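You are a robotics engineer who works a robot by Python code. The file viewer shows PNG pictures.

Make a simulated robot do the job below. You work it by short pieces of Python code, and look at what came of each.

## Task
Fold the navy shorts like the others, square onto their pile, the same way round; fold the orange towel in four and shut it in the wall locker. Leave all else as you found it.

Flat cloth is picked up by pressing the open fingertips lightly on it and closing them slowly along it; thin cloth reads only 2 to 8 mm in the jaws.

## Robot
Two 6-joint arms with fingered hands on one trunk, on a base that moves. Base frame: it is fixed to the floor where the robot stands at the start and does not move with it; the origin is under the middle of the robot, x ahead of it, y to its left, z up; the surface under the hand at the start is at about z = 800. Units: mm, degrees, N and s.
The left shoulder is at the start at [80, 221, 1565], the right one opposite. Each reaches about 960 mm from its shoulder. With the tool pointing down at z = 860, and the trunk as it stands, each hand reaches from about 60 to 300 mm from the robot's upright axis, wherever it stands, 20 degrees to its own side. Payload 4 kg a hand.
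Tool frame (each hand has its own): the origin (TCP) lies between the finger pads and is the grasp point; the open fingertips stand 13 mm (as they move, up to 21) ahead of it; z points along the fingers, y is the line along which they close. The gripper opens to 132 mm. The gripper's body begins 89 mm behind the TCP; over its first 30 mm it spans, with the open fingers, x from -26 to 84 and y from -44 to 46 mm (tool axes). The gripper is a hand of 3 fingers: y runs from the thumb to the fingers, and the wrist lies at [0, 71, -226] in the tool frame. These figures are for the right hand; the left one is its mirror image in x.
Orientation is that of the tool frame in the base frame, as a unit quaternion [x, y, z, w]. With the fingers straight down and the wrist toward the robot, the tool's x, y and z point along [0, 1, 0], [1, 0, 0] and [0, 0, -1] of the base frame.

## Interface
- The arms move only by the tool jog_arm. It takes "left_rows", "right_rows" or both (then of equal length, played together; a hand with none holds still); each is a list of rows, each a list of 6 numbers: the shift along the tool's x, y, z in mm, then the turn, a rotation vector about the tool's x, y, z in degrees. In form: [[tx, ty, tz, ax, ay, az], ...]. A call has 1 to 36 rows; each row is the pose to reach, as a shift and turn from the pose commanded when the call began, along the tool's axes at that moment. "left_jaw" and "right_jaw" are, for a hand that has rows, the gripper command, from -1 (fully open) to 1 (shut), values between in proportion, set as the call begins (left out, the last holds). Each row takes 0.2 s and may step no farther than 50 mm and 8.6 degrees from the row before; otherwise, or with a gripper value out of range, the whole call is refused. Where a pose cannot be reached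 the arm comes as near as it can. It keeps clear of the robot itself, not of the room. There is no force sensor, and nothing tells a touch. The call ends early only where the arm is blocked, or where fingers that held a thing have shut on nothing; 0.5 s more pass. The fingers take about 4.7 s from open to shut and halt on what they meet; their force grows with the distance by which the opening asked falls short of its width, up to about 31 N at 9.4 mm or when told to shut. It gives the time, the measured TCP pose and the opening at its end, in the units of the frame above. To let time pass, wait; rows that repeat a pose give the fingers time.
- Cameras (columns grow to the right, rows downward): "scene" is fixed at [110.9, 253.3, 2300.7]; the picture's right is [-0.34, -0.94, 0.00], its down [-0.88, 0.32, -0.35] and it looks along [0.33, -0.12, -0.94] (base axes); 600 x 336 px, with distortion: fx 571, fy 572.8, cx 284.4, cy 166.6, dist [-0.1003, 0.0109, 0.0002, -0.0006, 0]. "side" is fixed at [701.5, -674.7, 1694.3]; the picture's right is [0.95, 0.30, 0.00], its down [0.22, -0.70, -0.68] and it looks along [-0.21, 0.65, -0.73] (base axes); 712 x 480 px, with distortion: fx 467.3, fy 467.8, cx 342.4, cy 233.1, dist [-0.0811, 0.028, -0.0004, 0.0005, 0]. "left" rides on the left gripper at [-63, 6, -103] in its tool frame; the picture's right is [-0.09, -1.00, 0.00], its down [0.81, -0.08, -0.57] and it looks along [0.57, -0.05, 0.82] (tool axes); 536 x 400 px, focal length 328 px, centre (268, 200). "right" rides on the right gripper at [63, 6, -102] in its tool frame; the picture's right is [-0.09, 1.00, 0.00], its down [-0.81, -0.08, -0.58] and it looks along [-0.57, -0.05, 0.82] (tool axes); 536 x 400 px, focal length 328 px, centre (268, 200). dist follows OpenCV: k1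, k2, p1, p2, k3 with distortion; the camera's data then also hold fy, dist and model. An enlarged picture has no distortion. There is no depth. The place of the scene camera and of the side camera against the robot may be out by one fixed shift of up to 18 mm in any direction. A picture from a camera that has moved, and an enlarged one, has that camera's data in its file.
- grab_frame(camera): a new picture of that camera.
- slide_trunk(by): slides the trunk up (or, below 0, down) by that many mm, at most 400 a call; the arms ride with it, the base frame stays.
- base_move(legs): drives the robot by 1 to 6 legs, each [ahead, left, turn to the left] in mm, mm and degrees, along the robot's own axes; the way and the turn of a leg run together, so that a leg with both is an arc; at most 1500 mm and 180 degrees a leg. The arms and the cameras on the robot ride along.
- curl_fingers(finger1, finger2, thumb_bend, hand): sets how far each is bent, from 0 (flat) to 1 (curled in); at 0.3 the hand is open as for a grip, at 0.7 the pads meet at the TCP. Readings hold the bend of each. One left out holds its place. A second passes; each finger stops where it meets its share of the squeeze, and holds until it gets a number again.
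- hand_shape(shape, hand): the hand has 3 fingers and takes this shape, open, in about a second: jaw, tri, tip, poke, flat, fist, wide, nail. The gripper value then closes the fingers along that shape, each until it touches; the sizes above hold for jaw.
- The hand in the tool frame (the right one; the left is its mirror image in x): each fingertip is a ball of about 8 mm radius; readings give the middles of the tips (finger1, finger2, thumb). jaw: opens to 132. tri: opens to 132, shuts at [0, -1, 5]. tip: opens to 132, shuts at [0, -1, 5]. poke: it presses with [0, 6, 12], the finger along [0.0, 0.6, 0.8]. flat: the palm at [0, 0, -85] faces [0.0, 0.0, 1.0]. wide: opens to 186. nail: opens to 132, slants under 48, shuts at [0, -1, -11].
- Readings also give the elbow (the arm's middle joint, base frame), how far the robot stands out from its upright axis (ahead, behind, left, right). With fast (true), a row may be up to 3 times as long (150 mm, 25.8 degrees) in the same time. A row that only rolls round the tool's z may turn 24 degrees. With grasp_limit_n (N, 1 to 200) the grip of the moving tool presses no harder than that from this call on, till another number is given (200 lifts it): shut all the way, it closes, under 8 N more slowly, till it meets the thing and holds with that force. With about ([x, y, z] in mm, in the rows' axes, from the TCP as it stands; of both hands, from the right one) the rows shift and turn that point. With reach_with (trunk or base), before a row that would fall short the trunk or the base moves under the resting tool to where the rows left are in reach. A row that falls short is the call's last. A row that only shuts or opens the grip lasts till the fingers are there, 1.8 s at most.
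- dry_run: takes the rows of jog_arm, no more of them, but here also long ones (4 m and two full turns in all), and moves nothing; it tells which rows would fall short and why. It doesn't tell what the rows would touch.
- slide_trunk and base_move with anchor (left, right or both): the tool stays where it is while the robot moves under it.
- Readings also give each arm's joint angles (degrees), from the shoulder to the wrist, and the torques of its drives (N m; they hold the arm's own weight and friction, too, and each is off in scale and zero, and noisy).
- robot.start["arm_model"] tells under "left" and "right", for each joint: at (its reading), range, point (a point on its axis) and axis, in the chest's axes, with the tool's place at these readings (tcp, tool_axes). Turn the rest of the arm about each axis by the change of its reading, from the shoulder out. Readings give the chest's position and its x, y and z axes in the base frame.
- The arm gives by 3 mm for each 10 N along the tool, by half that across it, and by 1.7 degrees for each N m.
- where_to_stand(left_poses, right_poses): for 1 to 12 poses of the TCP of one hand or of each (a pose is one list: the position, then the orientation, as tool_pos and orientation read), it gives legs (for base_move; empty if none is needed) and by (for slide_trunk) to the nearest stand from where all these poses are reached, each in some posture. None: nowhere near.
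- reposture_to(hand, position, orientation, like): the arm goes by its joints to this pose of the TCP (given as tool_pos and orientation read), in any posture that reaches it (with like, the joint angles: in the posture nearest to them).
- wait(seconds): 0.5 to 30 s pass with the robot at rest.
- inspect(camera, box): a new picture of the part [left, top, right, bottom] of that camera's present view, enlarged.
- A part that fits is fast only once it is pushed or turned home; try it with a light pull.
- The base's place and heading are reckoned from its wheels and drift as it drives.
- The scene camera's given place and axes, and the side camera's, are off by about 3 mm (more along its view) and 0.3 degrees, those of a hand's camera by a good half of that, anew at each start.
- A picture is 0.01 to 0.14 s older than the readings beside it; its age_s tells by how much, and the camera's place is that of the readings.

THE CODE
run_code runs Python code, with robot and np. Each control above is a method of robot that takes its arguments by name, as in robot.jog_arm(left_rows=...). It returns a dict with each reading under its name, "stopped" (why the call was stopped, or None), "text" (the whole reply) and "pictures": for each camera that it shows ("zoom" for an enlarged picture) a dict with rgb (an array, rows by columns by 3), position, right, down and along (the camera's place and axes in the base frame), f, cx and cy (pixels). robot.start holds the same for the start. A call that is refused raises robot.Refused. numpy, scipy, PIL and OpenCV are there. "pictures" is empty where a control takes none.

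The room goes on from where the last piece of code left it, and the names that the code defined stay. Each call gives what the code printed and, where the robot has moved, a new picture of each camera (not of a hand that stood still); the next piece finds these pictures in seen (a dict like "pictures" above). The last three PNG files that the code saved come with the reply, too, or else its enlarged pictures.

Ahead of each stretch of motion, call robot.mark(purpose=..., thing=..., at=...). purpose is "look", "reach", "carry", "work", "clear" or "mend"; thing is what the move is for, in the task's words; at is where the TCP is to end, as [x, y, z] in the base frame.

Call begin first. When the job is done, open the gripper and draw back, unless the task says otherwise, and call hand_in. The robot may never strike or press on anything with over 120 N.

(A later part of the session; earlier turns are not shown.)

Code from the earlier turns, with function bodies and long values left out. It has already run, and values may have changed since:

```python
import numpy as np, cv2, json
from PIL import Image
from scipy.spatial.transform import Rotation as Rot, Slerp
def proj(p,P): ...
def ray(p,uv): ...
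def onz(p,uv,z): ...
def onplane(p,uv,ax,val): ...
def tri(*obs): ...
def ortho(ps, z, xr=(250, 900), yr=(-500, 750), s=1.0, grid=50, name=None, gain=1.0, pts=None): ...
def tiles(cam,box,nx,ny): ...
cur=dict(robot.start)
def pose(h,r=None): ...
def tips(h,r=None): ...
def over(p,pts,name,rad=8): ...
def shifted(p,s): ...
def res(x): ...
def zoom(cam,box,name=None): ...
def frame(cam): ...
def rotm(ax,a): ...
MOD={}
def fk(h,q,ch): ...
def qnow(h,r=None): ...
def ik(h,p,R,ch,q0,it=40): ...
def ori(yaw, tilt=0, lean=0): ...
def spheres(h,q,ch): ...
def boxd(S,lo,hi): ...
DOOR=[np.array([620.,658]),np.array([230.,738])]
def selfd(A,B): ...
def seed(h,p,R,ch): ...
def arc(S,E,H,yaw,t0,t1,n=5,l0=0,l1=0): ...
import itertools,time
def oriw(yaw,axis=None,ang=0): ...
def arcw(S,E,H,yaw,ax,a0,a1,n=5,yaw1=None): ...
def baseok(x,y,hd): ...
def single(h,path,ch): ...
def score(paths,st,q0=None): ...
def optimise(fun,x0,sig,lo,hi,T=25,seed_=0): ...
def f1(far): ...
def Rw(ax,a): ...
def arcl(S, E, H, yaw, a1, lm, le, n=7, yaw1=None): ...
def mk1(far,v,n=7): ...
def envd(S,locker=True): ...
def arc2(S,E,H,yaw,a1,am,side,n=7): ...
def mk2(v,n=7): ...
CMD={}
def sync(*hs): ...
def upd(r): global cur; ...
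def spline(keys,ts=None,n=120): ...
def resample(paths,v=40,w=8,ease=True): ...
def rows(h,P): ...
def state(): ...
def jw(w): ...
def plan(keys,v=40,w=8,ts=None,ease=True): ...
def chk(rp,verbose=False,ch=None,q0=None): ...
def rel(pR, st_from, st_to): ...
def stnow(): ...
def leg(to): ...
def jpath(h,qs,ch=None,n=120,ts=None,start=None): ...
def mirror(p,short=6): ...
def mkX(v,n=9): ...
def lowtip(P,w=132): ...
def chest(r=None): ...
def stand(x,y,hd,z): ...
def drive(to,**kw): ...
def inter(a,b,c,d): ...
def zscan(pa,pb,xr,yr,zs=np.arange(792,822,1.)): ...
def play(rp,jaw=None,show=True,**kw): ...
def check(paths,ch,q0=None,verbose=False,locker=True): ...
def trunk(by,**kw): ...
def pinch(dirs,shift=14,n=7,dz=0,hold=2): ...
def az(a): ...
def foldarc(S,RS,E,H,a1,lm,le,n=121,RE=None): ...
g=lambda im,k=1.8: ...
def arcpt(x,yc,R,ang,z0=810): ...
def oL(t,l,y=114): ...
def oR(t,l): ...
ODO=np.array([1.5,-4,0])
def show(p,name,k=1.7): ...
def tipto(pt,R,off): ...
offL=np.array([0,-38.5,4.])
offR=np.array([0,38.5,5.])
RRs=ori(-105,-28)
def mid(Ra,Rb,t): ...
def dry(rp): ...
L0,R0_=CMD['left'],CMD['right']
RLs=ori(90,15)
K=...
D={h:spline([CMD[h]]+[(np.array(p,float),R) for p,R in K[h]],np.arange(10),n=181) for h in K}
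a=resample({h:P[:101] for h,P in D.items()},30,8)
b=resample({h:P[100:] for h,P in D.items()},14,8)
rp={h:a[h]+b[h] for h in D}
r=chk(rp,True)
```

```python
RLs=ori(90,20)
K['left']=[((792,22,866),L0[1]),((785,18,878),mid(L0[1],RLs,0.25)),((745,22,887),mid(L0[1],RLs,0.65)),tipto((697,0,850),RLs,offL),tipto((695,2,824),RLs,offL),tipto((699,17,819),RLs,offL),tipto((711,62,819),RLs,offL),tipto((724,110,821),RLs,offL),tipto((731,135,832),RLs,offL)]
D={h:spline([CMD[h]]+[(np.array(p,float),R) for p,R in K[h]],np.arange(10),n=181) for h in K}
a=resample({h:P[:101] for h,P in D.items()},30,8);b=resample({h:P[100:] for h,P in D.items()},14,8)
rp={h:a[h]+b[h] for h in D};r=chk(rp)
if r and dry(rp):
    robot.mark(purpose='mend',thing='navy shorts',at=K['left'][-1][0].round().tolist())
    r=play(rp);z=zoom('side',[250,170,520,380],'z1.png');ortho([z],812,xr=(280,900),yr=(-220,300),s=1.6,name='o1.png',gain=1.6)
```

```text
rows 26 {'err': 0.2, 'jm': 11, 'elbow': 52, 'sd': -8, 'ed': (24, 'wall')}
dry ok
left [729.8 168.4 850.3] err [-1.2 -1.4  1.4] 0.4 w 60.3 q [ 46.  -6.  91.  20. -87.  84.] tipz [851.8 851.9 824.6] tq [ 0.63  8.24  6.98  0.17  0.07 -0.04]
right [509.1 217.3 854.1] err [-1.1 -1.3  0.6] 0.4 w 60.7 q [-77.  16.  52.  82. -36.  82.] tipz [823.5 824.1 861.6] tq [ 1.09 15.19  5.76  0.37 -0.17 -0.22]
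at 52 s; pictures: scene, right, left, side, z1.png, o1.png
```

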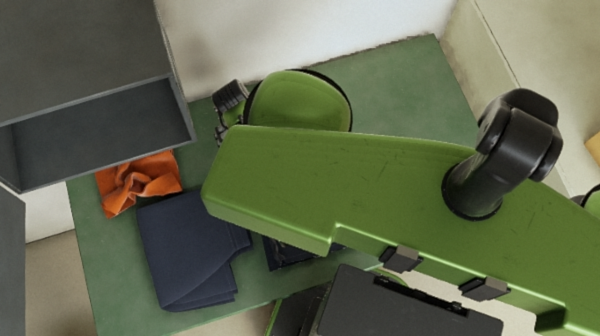

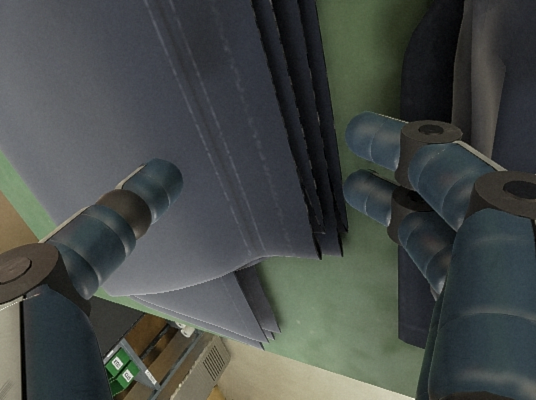

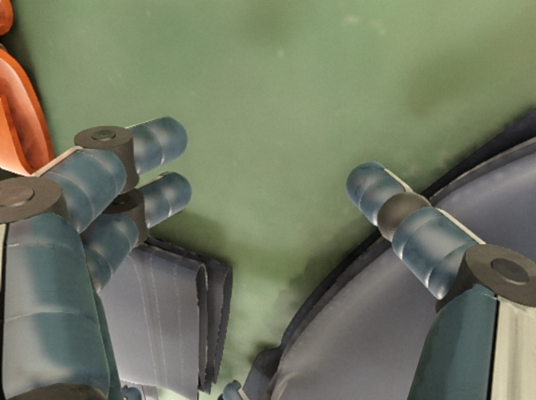

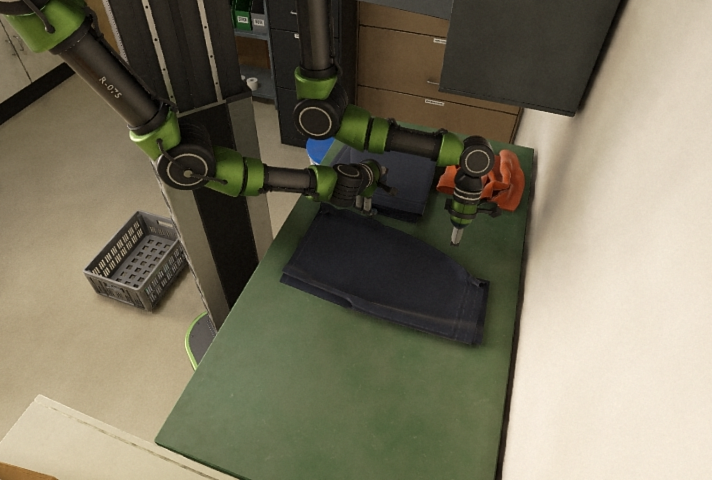

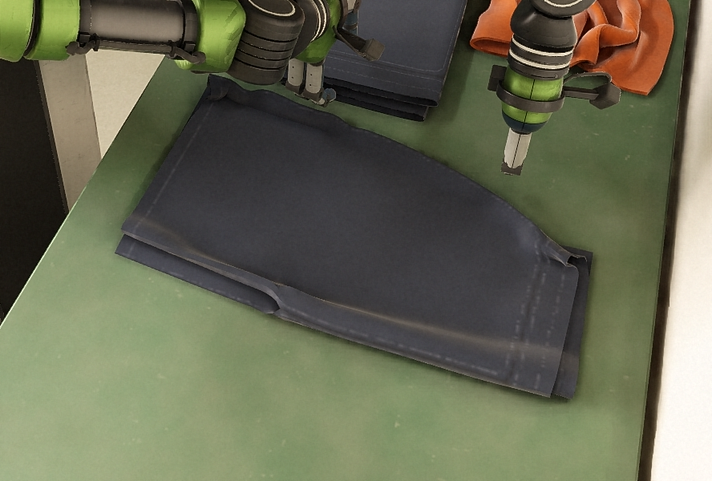

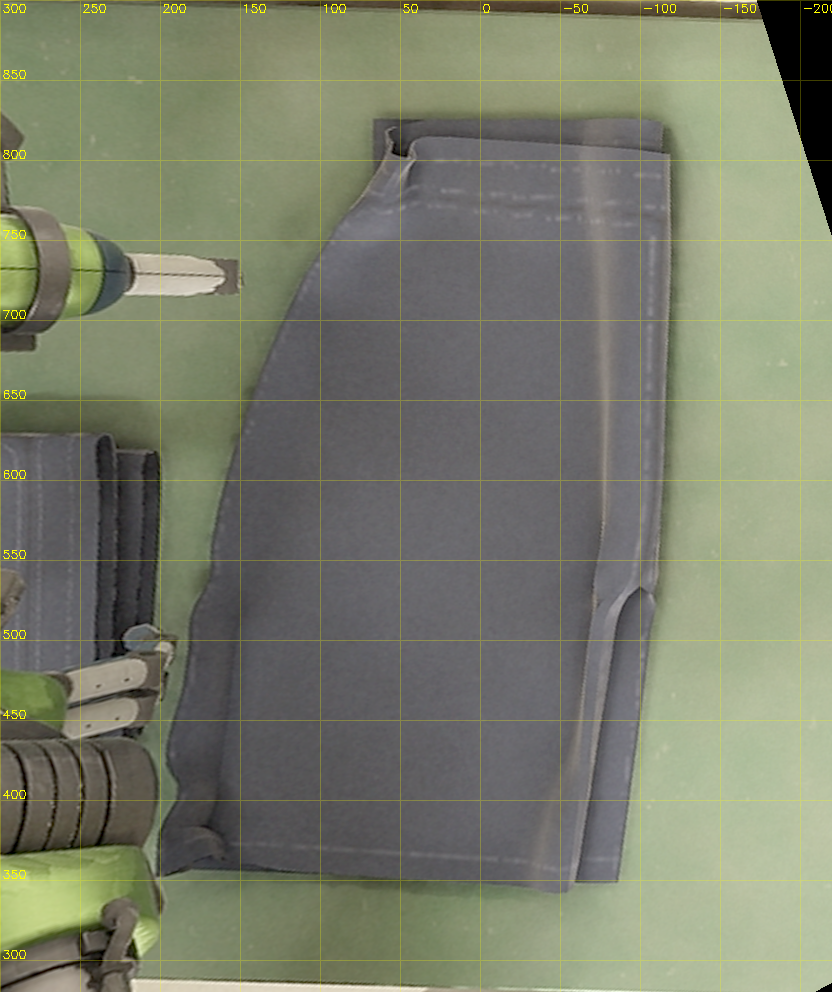

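```python
R6=dict(seen)
a=zoom('side',[310,190,400,250]);b=zoom('side',[425,245,515,305]);c=zoom('scene',[240,215,320,285])
Image.fromarray(np.hstack([g(a['rgb']),g(b['rgb'])])).save('z1.png');show(c,'z2.png');show(R6['right'],'z3.png',2)
for zz_ in (815,825,835,845):print(zz_,'hem corner',onz(shifted(a,ODO),(130,100),zz_).round())
```

```text
815 hem corner [370. 199. 815.]
825 hem corner [373. 189. 825.]
835 hem corner [377. 179. 835.]
845 hem corner [381. 169. 845.]
at 52 s; pictures: z1.png, z2.png, z3.png
```

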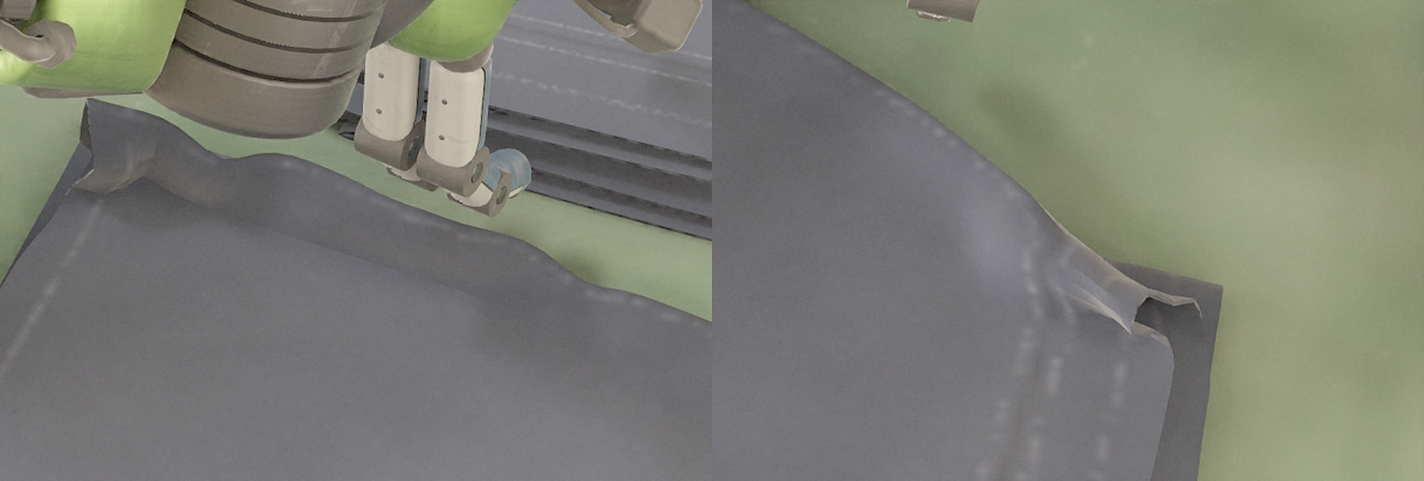

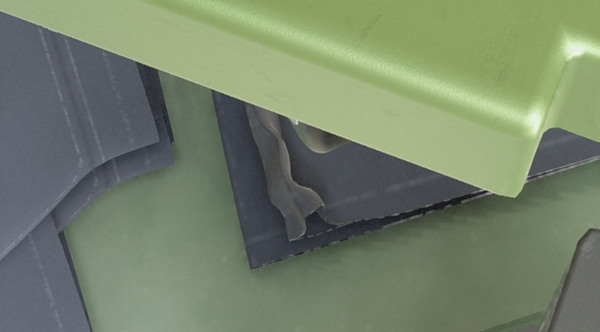

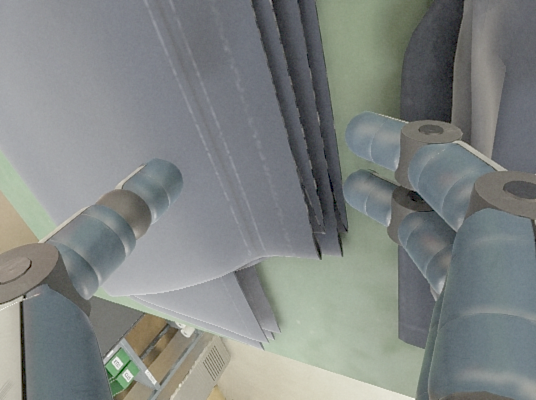

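```python
sync()
RLs=ori(95,20);RRs=ori(-100,-26)
K={'left':[tipto(p,RLs,offL) for p in [(745,110,865),(785,25,865),(793,8,840),(794,10,822),(795,35,819),(796,58,816),(797,80,817),(797,95,835)]],
   'right':[tipto(p,RRs,offR) for p in [(485,170,868),(410,125,868),(388,118,840),(386,122,820),(388,150,818),(390,175,815),(392,194,815),(393,203,832)]]}
D={h:spline([CMD[h]]+K[h],np.arange(9),n=161) for h in K}
a=resample({h:P[:81] for h,P in D.items()},35,8);b=resample({h:P[80:] for h,P in D.items()},13,8)
rp={h:a[h]+b[h] for h in D};r=chk(rp)
if r and dry(rp):
    robot.mark(purpose='mend',thing='navy shorts',at=K['left'][-1][0].round().tolist())
    r=play(rp);z=zoom('side',[250,170,520,380],'z1.png');ortho([z],812,xr=(280,900),yr=(-220,300),s=1.6,name='o1.png',gain=1.6)
```

```text
rows 17 {'err': 0.2, 'jm': 19, 'elbow': 58, 'sd': -10, 'ed': (26, 'wall')}
dry ok
left [794.5 129.4 852. ] err [ 0.5 -0.3  0.1] 0.3 w 60.5 q [ 40.   4.  81.  20. -83.  94.] tipz [853.1 853.2 826.4] tq [ 0.27 11.67  6.32  0.04  0.14  0.07]
right [398.3 234.5 853.4] err [-0.3 -0.4  0. ] 0.5 w 60.7 q [-88.   5.  68.  71. -31.  98.] tipz [824.  824.8 859.3] tq [ 0.66 11.35  6.45  0.27  0.06 -0.22]
at 56 s; pictures: scene, right, left, side, z1.png, o1.png
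```

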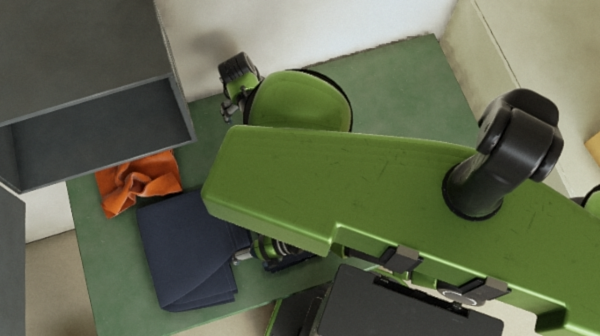

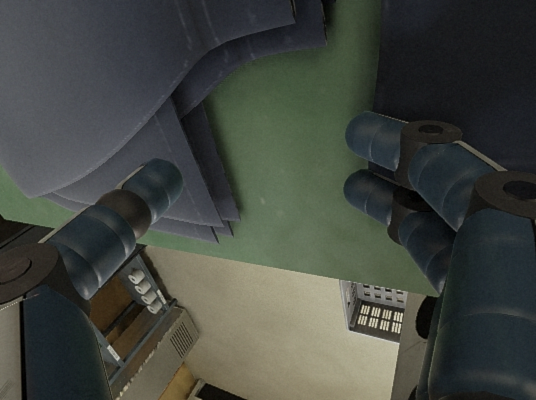

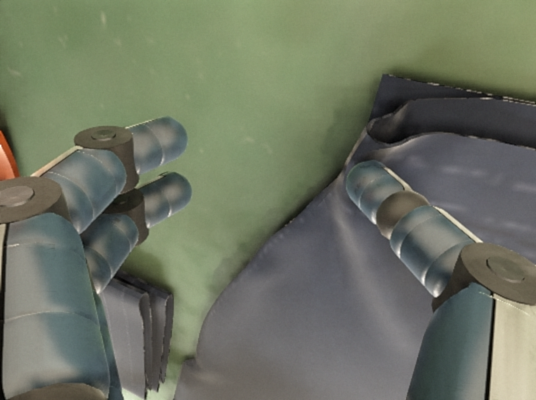

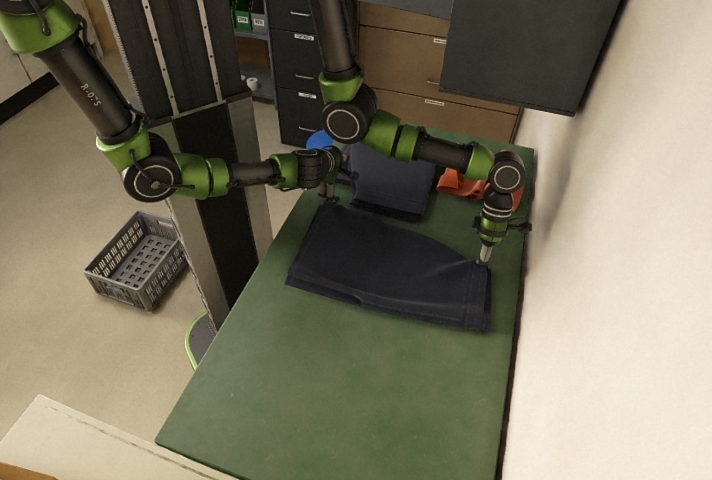

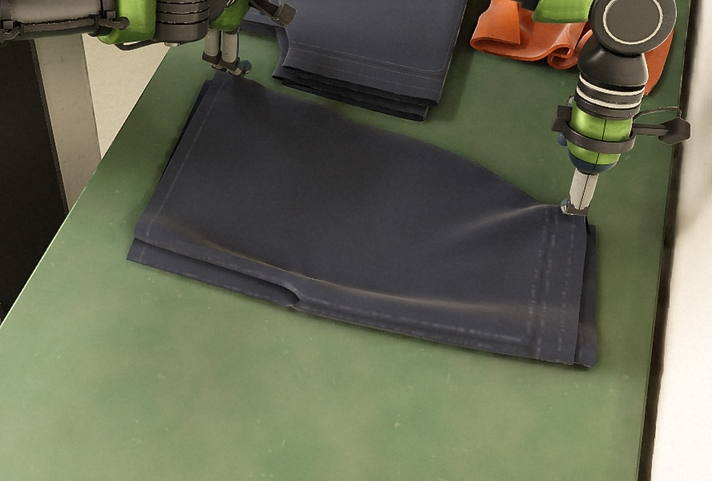

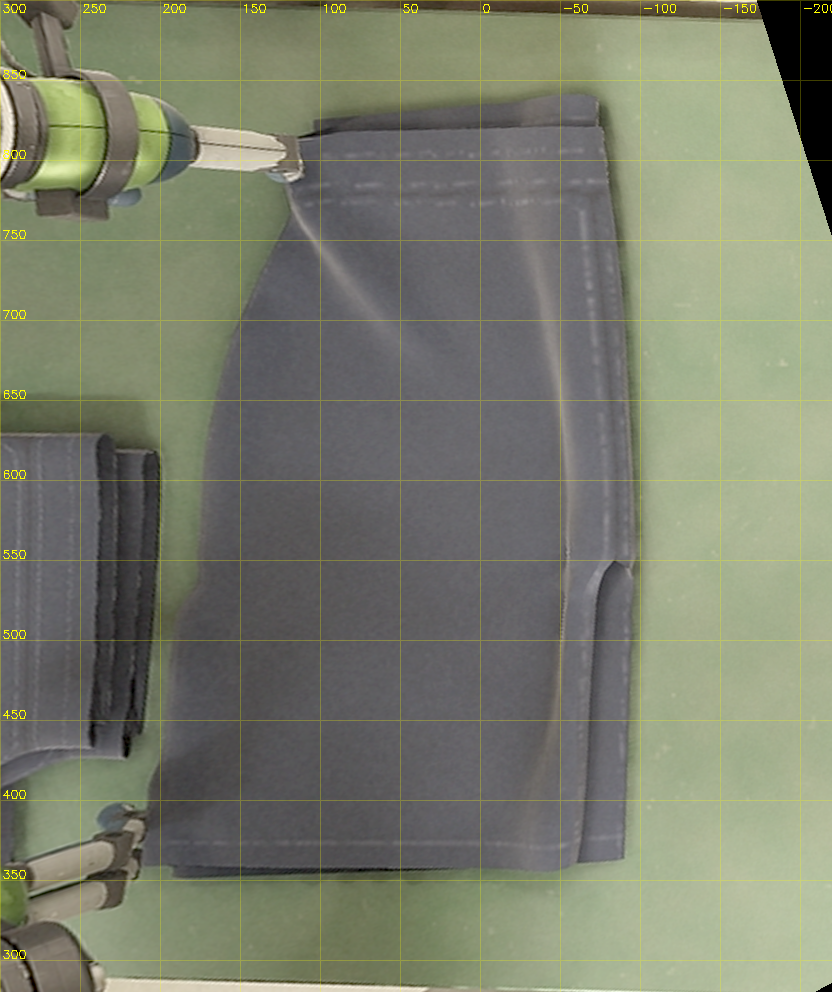

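```python
def totool(h,pic,uv,xt,r=None):
    p,R=pose(h,r);o=R.inv().apply(pic['position']-p);d=R.inv().apply(ray(pic,uv));return (o+d*(xt-o[0])/d[0]).round(1)
print('w60 thumb knuckle',totool('left',seen['left'],(516,266),-12),'edge',totool('left',seen['left'],(462,262),-12),'finger knuckle',totool('left',seen['left'],(10,186),-24),totool('left',seen['left'],(102,134),-22))
show(zoom('side',[470,200,570,400]),'z1.png',1.2)
def arc2(S,E,H,yaw,a0,a1,side,n=7):
    S=np.array(S,float);E=np.array(E,float);o=[]
    for t in np.linspace(0,1,n):
        s=(1-np.cos(np.pi*t))/2
        o.append((S+(E-S)*s+np.array([0,0,H*np.sin(np.pi*t)*(1.15-0.5*t)]),Rw('y',-(a0+(a1-a0)*t))*Rw('x',side)*ori(yaw)))
    return o
def mk2(v,tilt,n=7):
    return {'left':arc2((800,78,815),(312,45,832),135,v[4],-5,tilt,-v[6],n),'right':arc2((815,-52,815),(308,-68,832),135,v[5],-5,tilt,v[7],n)}
for tilt in (20,40):
  for x0 in ([170,220,-15,1480,-172,-165,6,6],[100,200,-10,1400,-172,-165,6,6]):
    print('fold2',tilt,optimise(lambda v:score(mk2(v,tilt),v[:4]),x0,[30,40,8,30,6,6,3,3],[-100,-300,-95,1300,-190,-185,0,0],[300,380,95,1585,-155,-160,12,12],T=14))
```

```text
w60 thumb knuckle [-12.  -56.5 -49.7] edge [-12.  -43.5 -49.6] finger knuckle [-24.   52.4 -49.8] [-22.   47.6 -19.9]
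fold2 20 (array([ 145.,  123.,   -7., 1471., -167., -163.,    4.,    8.]), 39, (8, 39, 32, 191, 0.3))
fold2 20 (array([ 112.,  187.,  -17., 1372., -179., -169.,   10.,    5.]), 14, (3, 14, 32, 191, 0.2))
fold2 40 (array([ 1.860e+02,  2.900e+02, -1.700e+01,  1.487e+03, -1.690e+02,
       -1.810e+02,  5.000e+00,  1.000e+00]), -84, (0, -65, -17, 86, 6.8))
fold2 40 (array([ 9.400e+01,  1.860e+02, -1.300e+01,  1.376e+03, -1.880e+02,
       -1.730e+02,  8.000e+00,  1.000e+00]), -23, (0, -23, 32, 187, 0.1))
at 56 s; pictures: z1.png
```

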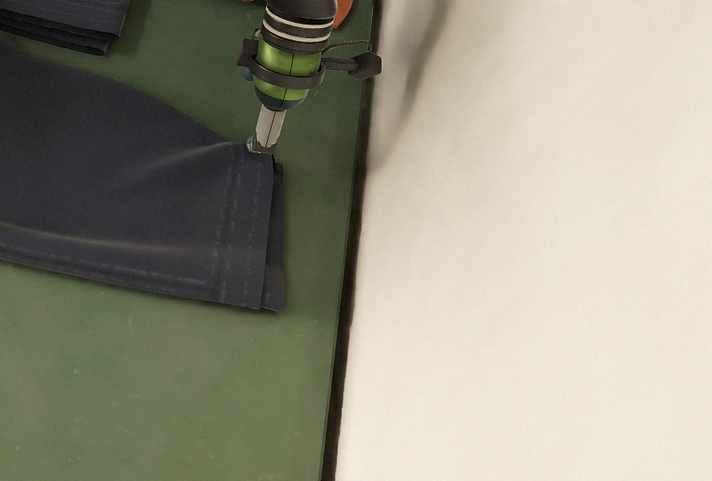

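```python
def score(paths,st,q0=None,ret=False,chs=None):
    ch=stand(*st) if chs is None else None;n=len(next(iter(paths.values())));q={};JM=1e9;SD=1e9;ED=1e9;E=0;DQ=0
    for i in range(n):
        S={};c=ch if chs is None else chs[i]
        for h in paths:
            p,R=paths[h][i]
            if i==0 and not(q0 and h in q0):q[h],er=seed(h,p,R,c)
            else:
                qo=q[h] if i else q0[h];q[h],er=ik(h,p,R,c,qo,it=20)
                if i:DQ=max(DQ,np.abs(q[h]-qo).max())
            E=max(E,er);mg=np.minimum(q[h]-MOD[h]['rng'][:,0],MOD[h]['rng'][:,1]-q[h]);mg[2]=(mg[2]-8)*0.6
            JM=min(JM,mg.min());S[h]=spheres(h,q[h],c);ED=min(ED,envd(S[h])[0])
        if len(S)==2:SD=min(SD,selfd(S['left'],S['right']))
    b=baseok(*st[:3])
    v=min(JM*5,SD,ED*2,(b-20)*2,(70-DQ)*3)-3*max(E-0.5,0),(round(JM),round(SD),round(ED),round(b),round(E,1),round(DQ))
    return v+(q,) if ret else v
def o2(yaw,tilt,side):return Rw('y',-tilt)*Rw('x',side)*ori(yaw)
def mk2r(v,TE=65):
    # v: x,y,hd,z,yawL,yawR,sideL,sideR,back,tilt at the top
    P={};b=v[8];xm=575
    for h,S,E,yaw,sd_ in (('left',(800,78,815),(312,45,830),v[4],-v[6]),('right',(815,-52,815),(308,-70,830),v[5],v[7])):
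        S=np.array(S,float);E=np.array(E,float);ym=(S[1]+E[1])/2
        P[h]=[(S,o2(yaw,-5,sd_*0.6)),(S+[-35,0,75],o2(yaw,v[9]/2,sd_)),(np.array([xm+b/2,ym,965]),o2(yaw,v[9],sd_)),(np.array([xm-b/2,ym,965]),o2(yaw,v[9],sd_)),
              ((np.array([xm-b/2,ym,965])*2+E)/3,o2(yaw,v[9]+(TE-v[9])/3,sd_)),((np.array([xm-b/2,ym,965])+2*E)/3,o2(yaw,v[9]+(TE-v[9])*2/3,sd_)),(E,o2(yaw,TE,sd_))]
    chs=[stand(*v[:4])]*3+[stand(v[0]-b,*v[1:4])]*4
    return P,chs
def f2(v):
    P,chs=mk2r(v);return score(P,v[:4],{'left':np.array([-25,30,45,-30,-30,-130.]),'right':np.array([0,30,45,-30,-30,-140.])},chs=chs)
for x0 in ([160,170,-10,1450,-172,-165,6,8,260,15],[190,220,-15,1480,-172,-165,6,8,280,25]):
    o=optimise(f2,x0,[30,40,8,30,6,6,3,3,20,8],[-100,-300,-95,1300,-186,-186,0,0,200,0],[300,380,95,1585,-164,-164,12,12,300,45],T=25);print(o)
    P,chs=mk2r(o[0]);r=check(P,chs,{'left':np.array([-25,30,45,-30,-30,-130.]),'right':np.array([0,30,45,-30,-30,-140.])},True)
```

```text
(array([ 230.,  -76.,    5., 1483., -166., -168.,   11.,    9.,  217.,
         21.]), 51, (10, 51, 32, 106, 0.2, 53))
0 l [800.  78. 815.] [ -12.   14.   69.  -10.  -50. -152.] 0.2 51 wall | 0 r [815. -52. 815.] [ -20.   17.   63.   -4.  -44. -162.] 0.0 32 wall | self 51
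1 l [765.  78. 890.] [ -12.   -2.   98.   -7.  -47. -153.] 0.0 108 locker | 1 r [780. -52. 890.] [ -24.    1.   93.  -13.  -43. -156.] 0.1 94 wall | self 68
2 l [684.  62. 965.] [ -18.  -19.  122.  -17.  -45. -143.] 0.0 130 locker | 2 r [684. -61. 965.] [ -36.  -16.  118.  -31.  -46. -141.] 0.0 142 cab | self 59
3 l [466.  62. 965.] [ -18.  -19.  122.  -17.  -45. -143.] 0.0 219 table | 3 r [466. -61. 965.] [ -36.  -16.  118.  -31.  -46. -141.] 0.0 156 cab | self 59
4 l [415.  56. 920.] [-28. -32. 115. -68. -24. -90.] 0.2 158 table | 4 r [414. -64. 920.] [-52. -25. 110. -75. -43. -97.] 0.0 119 cab | self 57
5 l [364.  50. 875.] [ -49.  -36.   99. -113.  -50.  -37.] 0.0 93 table | 5 r [361. -67. 875.] [ -74.  -25.   93. -101.  -67.  -69.] 0.0 89 cab | self 54
6 l [312.  45. 830.] [ -92.  -28.   73. -101.  -98.  -28.] 0.0 54 table | 6 r [308. -70. 830.] [ -96.  -15.   65. -104.  -97.  -58.] 0.1 65 table | self 52
(array([ 300.,  340.,    3., 1300., -175., -186.,    9.,   12.,  200.,
         12.]), -970, (-2, -72, 25, -12, 299.8, 26))
0 l [800.  78. 815.] [ -54.   38.   62.  -26.  -77. -121.] 0.0 51 wall | 0 r [815. -52. 815.] [  30.   10.  106.   17.  -85. -172.] 90.4 25 wall | self 39
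1 l [765.  78. 890.] [ -59.   30.   86.  -34.  -84. -122.] 0.0 65 door | 1 r [780. -52. 890.] [  39.    5.  122.   30.  -90. -172.] 89.3 49 table | self 55
2 l [675.  62. 965.] [ -71.   29.   99.  -45.  -96. -123.] 0.0 65 door | 2 r [675. -61. 965.] [  56.    1.  142.   45. -104. -172.] 92.3 44 table | self 32
3 l [475.  62. 965.] [ -71.   29.   99.  -45.  -96. -123.] 0.0 107 door | 3 r [475. -61. 965.] [  56.    1.  142.   45. -104. -172.] 92.3 58 table | self 32
4 l [421.  56. 920.] [ -84.   19.   98.  -66.  -88. -109.] 0.0 98 table | 4 r [419. -64. 920.] [  78.  -13.  139.   68.  -95. -172.] 178.1 78 table | self -46
5 l [366.  50. 875.] [-95.  16.  85. -87. -89. -91.] 0.0 106 table | 5 r [364. -67. 875.] [ 100.  -15.  124.   92. -103. -172.] 252.3 69 table | self -74
6 l [312.  45. 830.] [-104.   20.   59. -104.  -99.  -73.] 0.0 59 table | 6 r [308. -70. 830.] [ 107.  -10.  105.  104. -114. -172.] 299.7 56 table | self -72
at 56 s; pictures: none, as the robot has not moved
```

```python
Q0={'left':np.array([-25,30,45,-30,-30,-130.]),'right':np.array([0,30,45,30,-30,140.])}
def f2(v):
    P,chs=mk2r(v);return score(P,v[:4],Q0,chs=chs)
for x0 in ([160,170,-10,1450,-172,-165,6,4,260,15],[190,220,-15,1480,-172,-165,6,2,280,5]):
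    o=optimise(f2,x0,[30,40,8,30,6,6,3,3,20,8],[-100,-300,-95,1300,-186,-186,0,-5,150,-10],[300,380,95,1585,-164,-160,14,12,300,45],T=25);print(o)
    P,chs=mk2r(o[0]);r=check(P,chs,Q0,True)
```

```text
(array([ 213.,  168.,   -4., 1482., -164., -160.,   14.,   12.,  263.,
         12.]), 58, (15, 58, 32, 128, 0.3, 50))
0 l [800.  78. 815.] [ -29.   27.   50.  -26.  -53. -117.] 0.0 37 locker | 0 r [815. -52. 815.] [  1.  20.  60.  28. -50. 146.] 0.0 32 wall | self 63
1 l [765.  78. 890.] [ -32.   11.   83.  -28.  -59. -116.] 0.1 60 locker | 1 r [780. -52. 890.] [  4.   5.  89.  35. -56. 145.] 0.0 89 wall | self 74
2 l [706.  62. 965.] [ -41.    4.  103.  -35.  -70. -113.] 0.0 88 locker | 2 r [706. -61. 965.] [  8.  -8. 114.  36. -63. 145.] 0.0 169 wall | self 65
3 l [444.  62. 965.] [ -41.    4.  103.  -35.  -70. -113.] 0.0 222 table | 3 r [444. -61. 965.] [  8.  -8. 114.  36. -63. 145.] 0.0 232 table | self 65
4 l [400.  56. 920.] [-53.  -6.  99. -63. -60. -85.] 0.1 161 table | 4 r [398. -64. 920.] [ 14. -23. 112.  65. -44. 108.] 0.1 174 table | self 63
5 l [356.  50. 875.] [-67.  -8.  82. -91. -70. -54.] 0.0 93 table | 5 r [353. -67. 875.] [ 25. -29.  97. 104. -54.  57.] 0.2 107 table | self 61
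6 l [312.  45. 830.] [ -79.    3.   48. -105.  -93.  -30.] 0.0 49 table | 6 r [308. -70. 830.] [ 45. -24.  71. 113. -87.  30.] 0.3 64 table | self 58
(array([ 193.,  291.,  -18., 1394., -182., -161.,   14.,   12.,  290.,
          2.]), 58, (15, 58, 32, 88, 0.3, 40))
0 l [800.  78. 815.] [ -23.   27.   64.  -19.  -60. -133.] 0.0 51 wall | 0 r [815. -52. 815.] [ -3.  36.  49.  31. -59. 139.] 0.1 32 wall | self 63
1 l [765.  78. 890.] [ -26.   18.   89.  -19.  -67. -132.] 0.0 51 locker | 1 r [780. -52. 890.] [  1.  25.  77.  35. -72. 144.] 0.0 79 wall | self 74
2 l [720.  62. 965.] [ -31.   18.  102.  -22.  -80. -132.] 0.2 38 locker | 2 r [720. -61. 965.] [  4.  19.  99.  35. -86. 150.] 0.0 141 wall | self 66
3 l [430.  62. 965.] [ -31.   18.  102.  -22.  -80. -132.] 0.2 201 table | 3 r [430. -61. 965.] [  4.  19.  99.  35. -86. 150.] 0.0 231 table | self 66
4 l [391.  56. 920.] [ -44.    5.  103.  -49.  -64. -115.] 0.0 174 table | 4 r [389. -64. 920.] [ 11.   1. 108.  52. -67. 129.] 0.0 180 table | self 63
5 l [351.  50. 875.] [-56.  -0.  91. -84. -63. -85.] 0.0 111 table | 5 r [349. -67. 875.] [ 20. -12. 102.  84. -60.  89.] 0.0 112 table | self 61
6 l [312.  45. 830.] [ -66.    5.   63. -112.  -80.  -59.] 0.3 56 table | 6 r [308. -70. 830.] [ 30. -13.  82. 111. -77.  51.] 0.0 64 table | self 58
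at 56 s; pictures: none, as the robot has not moved
```

```python
def mk2r(v,TE=65):
    P={};b=v[8];xm=575
    for h,S,E,yaw,sd_ in (('left',(800,80,815),(312,47,830),v[4],-v[6]),('right',(815,-57,815),(308,-75,830),v[5],v[7])):
        S=np.array(S,float);E=np.array(E,float);ym=(S[1]+E[1])/2
        P[h]=[(S,o2(yaw,-5,sd_*0.5)),(S+[-35,0,75],o2(yaw,v[9]/2,sd_)),(np.array([xm+b/2,ym,965]),o2(yaw,v[9],sd_)),(np.array([xm-b/2,ym,965]),o2(yaw,v[9],sd_)),
              ((np.array([xm-b/2,ym,965])*2+E)/3,o2(yaw,v[9]+(TE-v[9])/3,sd_)),((np.array([xm-b/2,ym,965])+2*E)/3,o2(yaw,v[9]+(TE-v[9])*2/3,sd_)),(E,o2(yaw,TE,sd_))]
    return P,[stand(*v[:4])]*3+[stand(v[0]-b,*v[1:4])]*4
v=[190,210,-11,1450,-173,-167,7,7,260,10]
P,chs=mk2r(v);r=check(P,chs,Q0,True)
ST2=v[:4]
tL=rel(((700,95,900),o2(-170,0,-4)),stnow(),ST2);tR=rel(((665,-45,900),o2(-160,0,4)),stnow(),ST2);print(tL[0],tR[0])
sync()
qL,eL=ik('left',*tL,chest(),[-30,0,95,-25,-60,-125]);qR,eR=ik('right',*tR,chest(),[5,-10,105,30,-60,140]);print(qL.round(),eL,qR.round(),eR,qnow('left'),qnow('right'))
def lerp(a,b,t):return np.array(a)+(np.array(b)-np.array(a))*np.array(t)
app={'left':jpath('left',[qnow('left'),lerp(qnow('left'),qL,[.05,.6,.9,.25,.25,.25]),lerp(qnow('left'),qL,[.45,.9,1,.6,.6,.6]),qL],ts=[0,.25,.6,1]),
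     'right':jpath('right',[qnow('right'),lerp(qnow('right'),qR,[.3,1,.9,.3,.3,.25]),lerp(qnow('right'),qR,[.75,1.3,1.1,.7,.7,.6]),qR],ts=[0,.25,.6,1])}
rp=resample(app,45,8.4);r=chk(rp);print([lowtip(P,60) for P in rp.values()]);dry(rp)
print([ (np.round(a[0]).tolist(),np.round(b[0]).tolist()) for a,b in zip(rp['left'][::3],rp['right'][::3])])
def ridecheck(qs,a,b,n=9):
    l=None;o=[]
    for t in np.linspace(0,1,n):
        th=(b[2]-a[2]);d=np.array([b[0]-a[0],b[1]-a[1],0.]);k=np.sinc(np.radians(th/2)/np.pi)
        dd=Rw('z',-th/2+th*t/2).apply(d)/k*t*np.sinc(np.radians(th*t/2)/np.pi)
        st=[a[0]+dd[0],a[1]+dd[1],a[2]+th*t,a[3]+(b[3]-a[3])*t];c=stand(*st)
        e=min(envd(spheres(h,q,c)) for h,q in qs.items());o.append((round(e[0]),e[1],round(baseok(*st[:3]))))
    print(o)
ridecheck({'left':qL,'right':qR},stnow(),ST2[:3]+[stnow()[3]])
```

```text
0 l [800.  80. 815.] [ -25.   28.   53.  -26.  -56. -126.] 0.0 46 locker | 0 r [815. -57. 815.] [ -5.  28.  53.  19. -49. 154.] 0.0 32 wall | self 49
1 l [765.  80. 890.] [ -29.   15.   84.  -29.  -64. -126.] 0.0 66 locker | 1 r [780. -57. 890.] [ -2.  14.  84.  24. -57. 154.] 0.0 88 wall | self 68
2 l [705.  64. 965.] [ -38.   10.  102.  -35.  -76. -124.] 0.0 89 locker | 2 r [705. -66. 965.] [  2.   2. 111.  25. -67. 156.] 0.0 169 wall | self 60
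3 l [445.  64. 965.] [ -38.   10.  102.  -35.  -76. -124.] 0.0 229 locker | 3 r [445. -66. 965.] [  2.   2. 111.  25. -67. 156.] 0.0 234 table | self 60
4 l [401.  58. 920.] [ -50.   -1.   99.  -62.  -66. -100.] 0.0 175 table | 4 r [399. -69. 920.] [  7. -16. 113.  48. -43. 128.] 0.2 177 table | self 58
5 l [356.  52. 875.] [-64.  -3.  84. -89. -73. -71.] 0.1 108 table | 5 r [354. -72. 875.] [ 15. -25. 102. 101. -41.  68.] 0.0 109 table | self 55
6 l [312.  47. 830.] [ -74.    6.   51. -105.  -93.  -47.] 0.2 61 table | 6 r [308. -75. 830.] [ 29. -23.  78. 125. -71.  35.] 0.0 65 table | self 49
[ 576.0083757  -343.84974726  981.6       ] [ 476.06023029 -447.9428221   981.6       ]
[ -33.   11.   92.  -30.  -77. -124.] 0.2030423765163006 [ -1.   0. 104.  23. -70. 150.] 0.0003460544696283555 [ 39.7   3.8  80.6  20.2 -82.6  93.5] [-87.9   5.   68.3  70.8 -31.3  97.7]
rows 37 {'err': 0.3, 'jm': 21, 'elbow': 71, 'sd': -65, 'ed': (-66, 'wall')}
[831, 837]
left hand would fall short: row 12, 13, 14, 23, 24, 25, 26, 27, 28, 29, 30, 31, 32, 33, 34, 35, 36 (row 12: the arm would meet the other arm; short by 11.0 mm and 3.0 degrees; another posture of the arm reaches the last pose; with reach_with the robot looks for a place from which the rows are in reach)
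right hand would fall short: row 4, 5, 6, 7, 8, 9, 10, 11, 12, 13 (row 4: the arm would meet the other arm; short by 38.0 mm and 3.0 degrees; another posture of the arm reaches the last pose; with reach_with the robot looks for a place from which the rows are in reach)
left fingertips at the last pose, as now bent (base frame): [[548.0, -321.0, 977.0], [542.0, -344.0, 979.0], [619.0, -356.0, 976.0]]
right fingertips at the last pose, as now bent (base frame): [[442.0, -452.0, 973.0], [446.0, -428.0, 975.0], [521.0, -452.0, 978.0]]
[([808.0, 133.0, 860.0], [414.0, 232.0, 869.0]), ([887.0, 139.0, 914.0], [498.0, 194.0, 965.0]), ([946.0, 124.0, 969.0], [561.0, 122.0, 1034.0]), ([977.0, 84.0, 999.0], [602.0, 29.0, 1049.0]), ([983.0, 7.0, 1017.0], [623.0, -70.0, 1049.0]), ([963.0, -85.0, 1026.0], [625.0, -163.0, 1045.0]), ([921.0, -173.0, 1027.0], [612.0, -243.0, 1037.0]), ([864.0, -241.0, 1021.0], [591.0, -302.0, 1027.0]), ([800.0, -290.0, 1010.0], [566.0, -349.0, 1018.0]), ([733.0, -322.0, 999.0], [539.0, -389.0, 1009.0]), ([669.0, -339.0, 989.0], [513.0, -419.0, 1000.0]), ([612.0, -344.0, 982.0], [490.0, -439.0, 990.0]), ([576.0, -344.0, 982.0], [476.0, -448.0, 982.0])]
[(31, 'cab', 71), (57, 'cab', 73), (96, 'cab', 78), (141, 'cab', 84), (128, 'locker', 92), (121, 'locker', 101), (110, 'locker', 112), (88, 'locker', 124), (65, 'locker', 138)]
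at 56 s; pictures: scene, side
```

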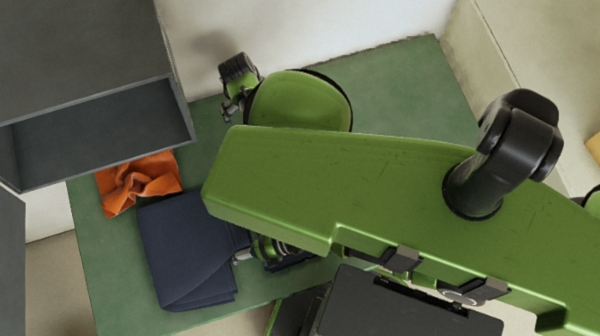

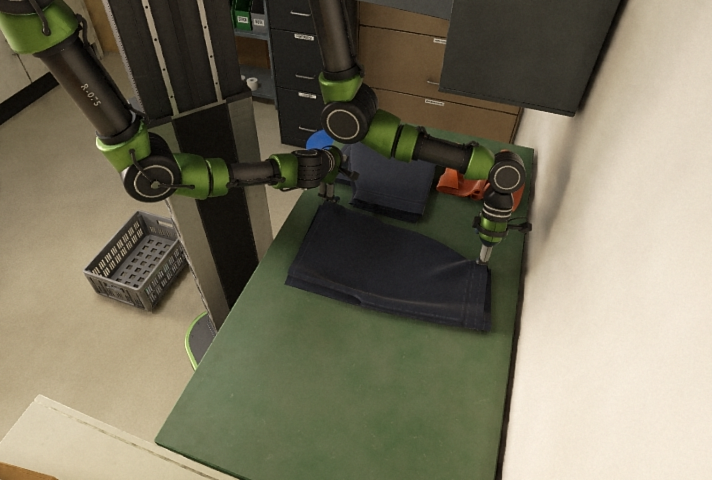

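```python
from scipy.optimize import minimize
def rotv(ax,a):
    K=np.array([[0,-ax[2],ax[1]],[ax[2],0,-ax[0]],[-ax[1],ax[0],0]]);return np.eye(3)+np.sin(a)[:,None,None]*K+(1-np.cos(a))[:,None,None]*(K@K)
def fkv(h,Q,ch):
    m=MOD[h];n=len(Q);R=np.tile(ch[1],(n,1,1));t=np.tile(ch[0],(n,1));pts=[]
    for i in range(6):
        pts.append(R@m['pt'][i]+t);Ri=rotv(m['ax'][i],np.radians(Q[:,i]-m['q0'][i]));t=t+np.einsum('nij,nj->ni',R,m['pt'][i]-Ri@m['pt'][i]);R=R@Ri
    return R@m['tcp']+t,R@m['R'],pts
def sphv(h,Q,ch,w=60):
    p,R,pts=fkv(h,Q,ch);C=[];r=[]
    def seg(a,b,r0,r1,n):
        for t in np.linspace(0,1,n):C.append(a+(b-a)*t);r.append(r0+(r1-r0)*t)
    T=lambda v:p+R@np.array(v,float)
    seg(pts[1],pts[2],70,55,6);C.append(pts[2]);r.append(80);seg(pts[3],pts[4],55,40,5);C.append(pts[4]);r.append(62)
    seg(pts[5],T([0,0,-120]),48,48,3);C.append(T([(63 if h=='right' else -63),6,-105]));r.append(24)
    for s in (1,-1):
        C.append(T([0,s*(48+w*0.15),-48]));r.append(24 if s>0 else 16);C.append(T([0,s*(w/2+8.5),2]));r.append(18 if s>0 else 11)
    return np.stack(C,1),np.array(r),p,R
def sbox(C,lo,hi):
    d=np.maximum(np.array(lo)-C,C-np.array(hi));return np.linalg.norm(np.maximum(d,0),axis=-1)+np.minimum(d.max(-1),0)
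ENV={'floor':828,'extra':[],'door':True}
def envv(C,r):
    o=[898+0.024*C[...,1]-C[...,0]-r,sbox(C,[280,-500,0],[900,672,ENV['floor']])-r+12,sbox(C,[145,-1100,0],[900,-543,1030])-r-10,sbox(C,[616,263,1158],[920,668,1462])-r-10]
    if ENV['door']:
        a,b=DOOR;t=np.clip((C[...,:2]-a)@(b-a)/((b-a)@(b-a)),0,1);dxy=np.linalg.norm(C[...,:2]-(a+t[...,None]*(b-a)),axis=-1)
        o.append(np.hypot(dxy,np.maximum(np.maximum(1158-C[...,2],C[...,2]-1462),0))-r-25)
    for lo,hi in ENV['extra']:o.append(sbox(C,lo,hi)-r)
    return np.min(o,0)
def bez(P,t):
    from math import comb
    n=len(P)-1;return np.stack([comb(n,i)*t**i*(1-t)**(n-i) for i in range(n+1)],1)@P
def optpath(q0,q1,ch=None,w=60,me=25,ms=15,nc=3,n=28,still=None,init=None):
    ch=ch or chest();hs=list(q1);t=np.linspace(0,1,n);ramp=np.clip(np.minimum(t,1-t)*7,0,1)
    fixed={h:sphv(h,np.tile(q0[h],(n,1)),ch,w)[:2] for h in q0 if h not in q1}
    def un(x):return {h:np.vstack([q0[h],x.reshape(len(hs),nc,6)[i],q1[h]]) for i,h in enumerate(hs)}
    def cost(x,info=False):
        c=0;S=dict(fixed);inf={}
        for h,P in un(x).items():
            Q=bez(P,t);C,r,p,R=sphv(h,Q,ch,w);S[h]=(C,r);e=envv(C,r)
            e0=np.minimum(np.where(t<.5,e[0].min(),e[-1].min()),me);need=(e0+(me-e0)*ramp)[:,None]
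            c+=n*(np.diff(p,axis=0)**2).sum()/1e4*0.3+n*(np.diff(Q,axis=0)**2).sum()/1e3+(np.maximum(need-e,0)**2).sum()/20
            rg=MOD[h]['rng'].copy();rg[2,0]=22;c+=(np.maximum(rg[:,0]+3*ramp[:,None]-Q,0)**2+np.maximum(Q-rg[:,1]+3*ramp[:,None],0)**2).sum();inf[h]=round(e[2:-2].min())
        if len(S)==2:
            (A,ra),(B,rb)=S['left'],S['right'];d=np.linalg.norm(A[:,:,None]-B[:,None],axis=-1)-ra[:,None]-rb[None]
            d0=np.minimum(np.where(t<.5,d[0].min(),d[-1].min()),ms);c+=(np.maximum((d0+(ms-d0)*ramp)[:,None,None]-d,0)**2).sum()/20;inf['self']=round(d[1:-1].min())
        return (round(c,1),inf) if info else c
    x0=np.concatenate([(lerp(q0[h],q1[h],np.linspace(0,1,nc+2)[1:-1,None])+(0 if not init or h not in init else np.array(init[h]))).ravel() for h in hs])
    so=minimize(cost,x0,method='L-BFGS-B',options=dict(maxiter=80,eps=1e-3,maxfun=9000));print('path cost',cost(so.x,True))
    return {h:jpath(h,bez(P,np.linspace(0,1,40)),ch) for h,P in un(so.x).items()}
qn=lambda:{h:qnow(h) for h in('left','right')}
def trace(rp,k=3):
    for h,P in rp.items():print(h,[np.round(a[0]).astype(int).tolist() for a in P[::k]+[P[-1]]])
t0=time.time();app=optpath(qn(),{'left':qL,'right':qR});print(time.time()-t0)
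rp=resample(app,48,8.5);r=chk(rp);print([lowtip(P,60) for P in rp.values()]);dry(rp);trace(rp)
```

```text
path cost (np.float64(102.5), {'left': 20, 'right': 15, 'self': 15})
5.145993232727051
rows 37 {'err': 0.2, 'jm': 20, 'elbow': 70, 'sd': 15, 'ed': (26, 'wall')}
[826, 824]
left hand would fall short: row 23, 24, 25, 26, 27, 28, 29, 30, 31, 32, 33, 34, 35, 36 (row 23: joint 6 at its end (1 is at the shoulder); short by 9.0 mm and 138.0 degrees; another posture of the arm reaches the last pose; with reach_with the robot looks for a place from which the rows are in reach)
left fingertips at the last pose, as now bent (base frame): [[547.0, -318.0, 975.0], [541.0, -341.0, 977.0], [618.0, -353.0, 974.0]]
right fingertips at the last pose, as now bent (base frame): [[441.0, -446.0, 969.0], [445.0, -422.0, 971.0], [520.0, -446.0, 973.0]]
left [[798, 123, 855], [813, 79, 867], [816, 33, 873], [810, -14, 876], [795, -63, 878], [774, -111, 881], [747, -156, 887], [718, -198, 897], [689, -236, 910], [659, -269, 927], [630, -299, 947], [600, -326, 967], [576, -344, 982], [576, -344, 982]]
right [[403, 228, 857], [429, 184, 872], [451, 134, 880], [469, 79, 884], [484, 22, 886], [494, -37, 888], [501, -97, 892], [505, -158, 899], [505, -219, 910], [501, -281, 924], [494, -343, 943], [485, -404, 964], [476, -448, 982], [476, -448, 982]]
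at 56 s; pictures: scene, side
```

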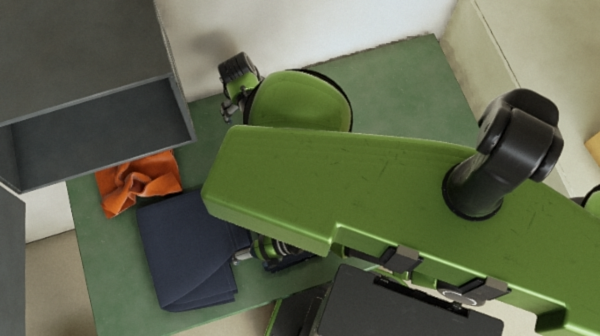

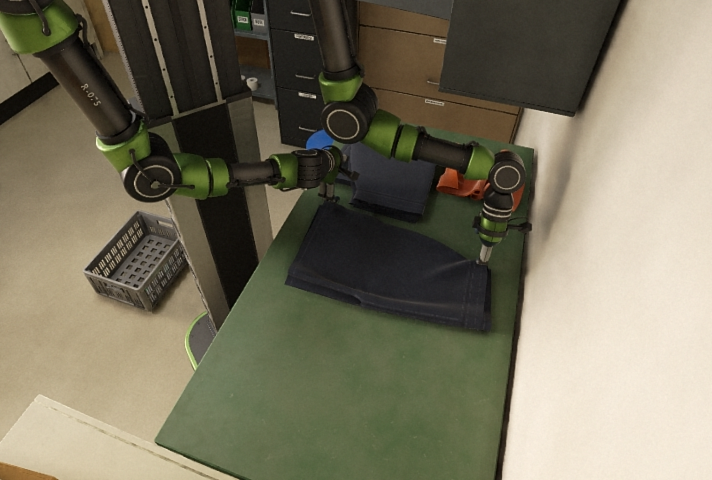

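```python
def rows(h,P):
    p0,R0=CMD[h];o=[];last=np.zeros(3)
    for p,R in P:
        v=np.degrees((R0.inv()*R).as_rotvec());m=np.linalg.norm(v)
        if m>1e-6:
            v2=v*(m-360)/m
            if np.linalg.norm(v2-last)<np.linalg.norm(v-last):v=v2
        last=v;o.append([round(float(x),2) for x in np.r_[R0.inv().apply(p-p0),v]])
    return o
ENV['floor']=842
app=optpath(qn(),{'left':qL,'right':qR})
rp=resample(app,48,8.4);r=chk(rp);print([lowtip(P[3:],60) for P in rp.values()]);trace(rp,4)
if r and dry(rp):
    robot.mark(purpose='reach',thing='navy shorts',at=[800,80,815])
    r=play(rp,jaw={'left':jw(54),'right':jw(54)})
```

```text
path cost (np.float64(103.9), {'left': 15, 'right': 9, 'self': 15})
rows 37 {'err': 0.2, 'jm': 20, 'elbow': 70, 'sd': 14, 'ed': (23, 'wall')}
[847, 849]
left [[800, 123, 857], [825, 62, 882], [825, -2, 891], [806, -67, 893], [773, -130, 894], [733, -187, 901], [692, -237, 916], [651, -281, 937], [611, -318, 963], [576, -344, 982], [576, -344, 982]]
right [[404, 228, 858], [442, 165, 889], [469, 94, 901], [489, 18, 903], [502, -61, 903], [508, -141, 907], [508, -222, 918], [502, -304, 936], [489, -384, 960], [476, -448, 982], [476, -448, 982]]
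dry ok
left [ 576.3 -343.3  982.2] err [0.3 0.4 0.6] 0.2 w 53.5 q [ -34.   10.   92.  -30.  -77. -124.] tipz [969.  969.4 970. ] tq [ 2.800e-01  1.322e+01  7.560e+00 -1.000e-01  5.700e-01 -1.000e-02]
right [ 478.4 -447.4  979.4] err [ 2.3  0.5 -2.2] 0.3 w 53.8 q [ -2.   0. 104.  23. -70. 150.] tipz [964.6 966.7 967.6] tq [ 0.33  9.8   6.63  0.14  0.46 -0.19]
at 65 s; pictures: scene, right, left, side
```

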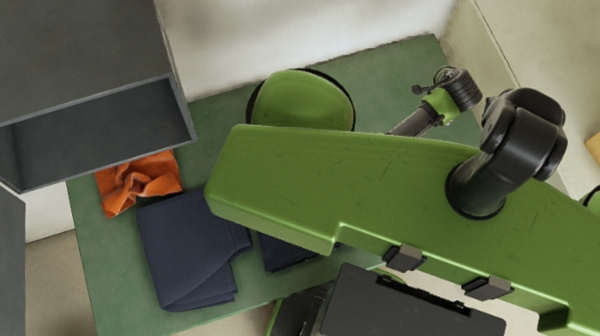

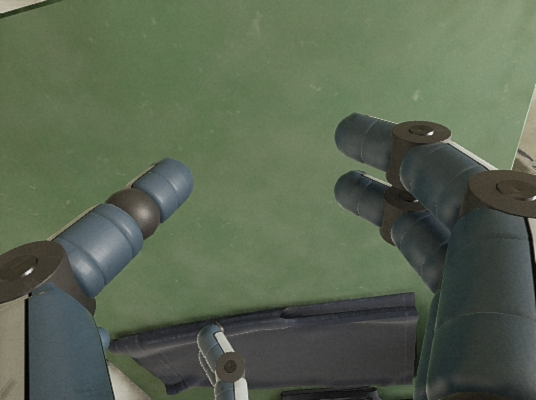

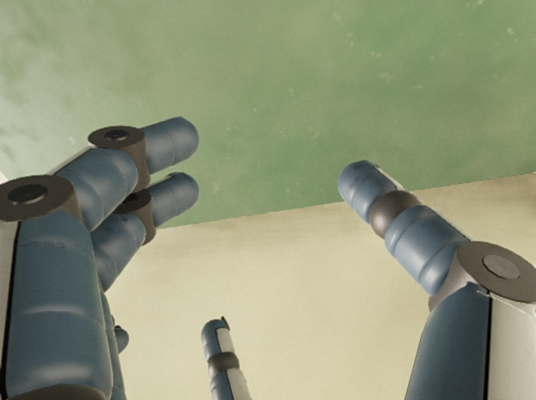

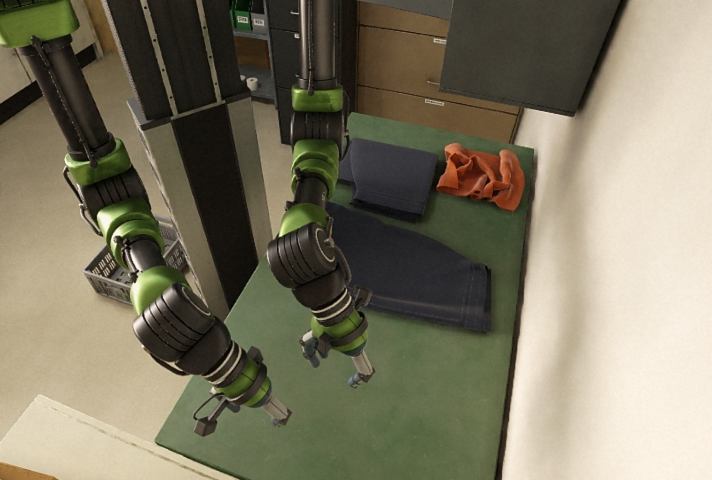

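```python
r=drive(ST2)
r=trunk(1450-cur['chest position'][2])
z=zoom('side',[250,170,520,380],'z1.png')
```

```text
[-89.2, 182.2, 29.8] -> [186.9, 216.3, -11.0] [192.2, 213.2, 1531.6]
left [701.8  99.2 981.9] err [0. 0. 0.] 0.0 w 53.5 q [ -33.   10.   92.  -30.  -76. -124.] tipz [968.8 969.2 969.6] tq [-0.97 14.19  7.99 -0.43  0.54 -0.04]
right [668.3 -39.1 978.5] err [0. 0. 0.] 0.0 w 53.8 q [ -2.   0. 104.  23. -70. 150.] tipz [963.7 965.8 966.7] tq [ 0.93  9.52  6.82  0.29  0.38 -0.26]
[192.1, 214.1, 1449.9]
left [701.7  99.8 901.5] err [0. 0. 0.] 0.0 w 53.5 q [ -33.   10.   93.  -30.  -77. -124.] tipz [888.3 888.8 889.3] tq [-0.15 14.43  7.14 -0.41  0.66  0.08]
right [668.3 -38.2 898. ] err [0. 0. 0.] 0.0 w 53.8 q [ -2.   0. 104.  23. -70. 151.] tipz [883.2 885.2 886.2] tq [ 0.69 10.19  6.15  0.2   0.53 -0.25]
at 69 s; pictures: scene, right, left, side, z1.png
```

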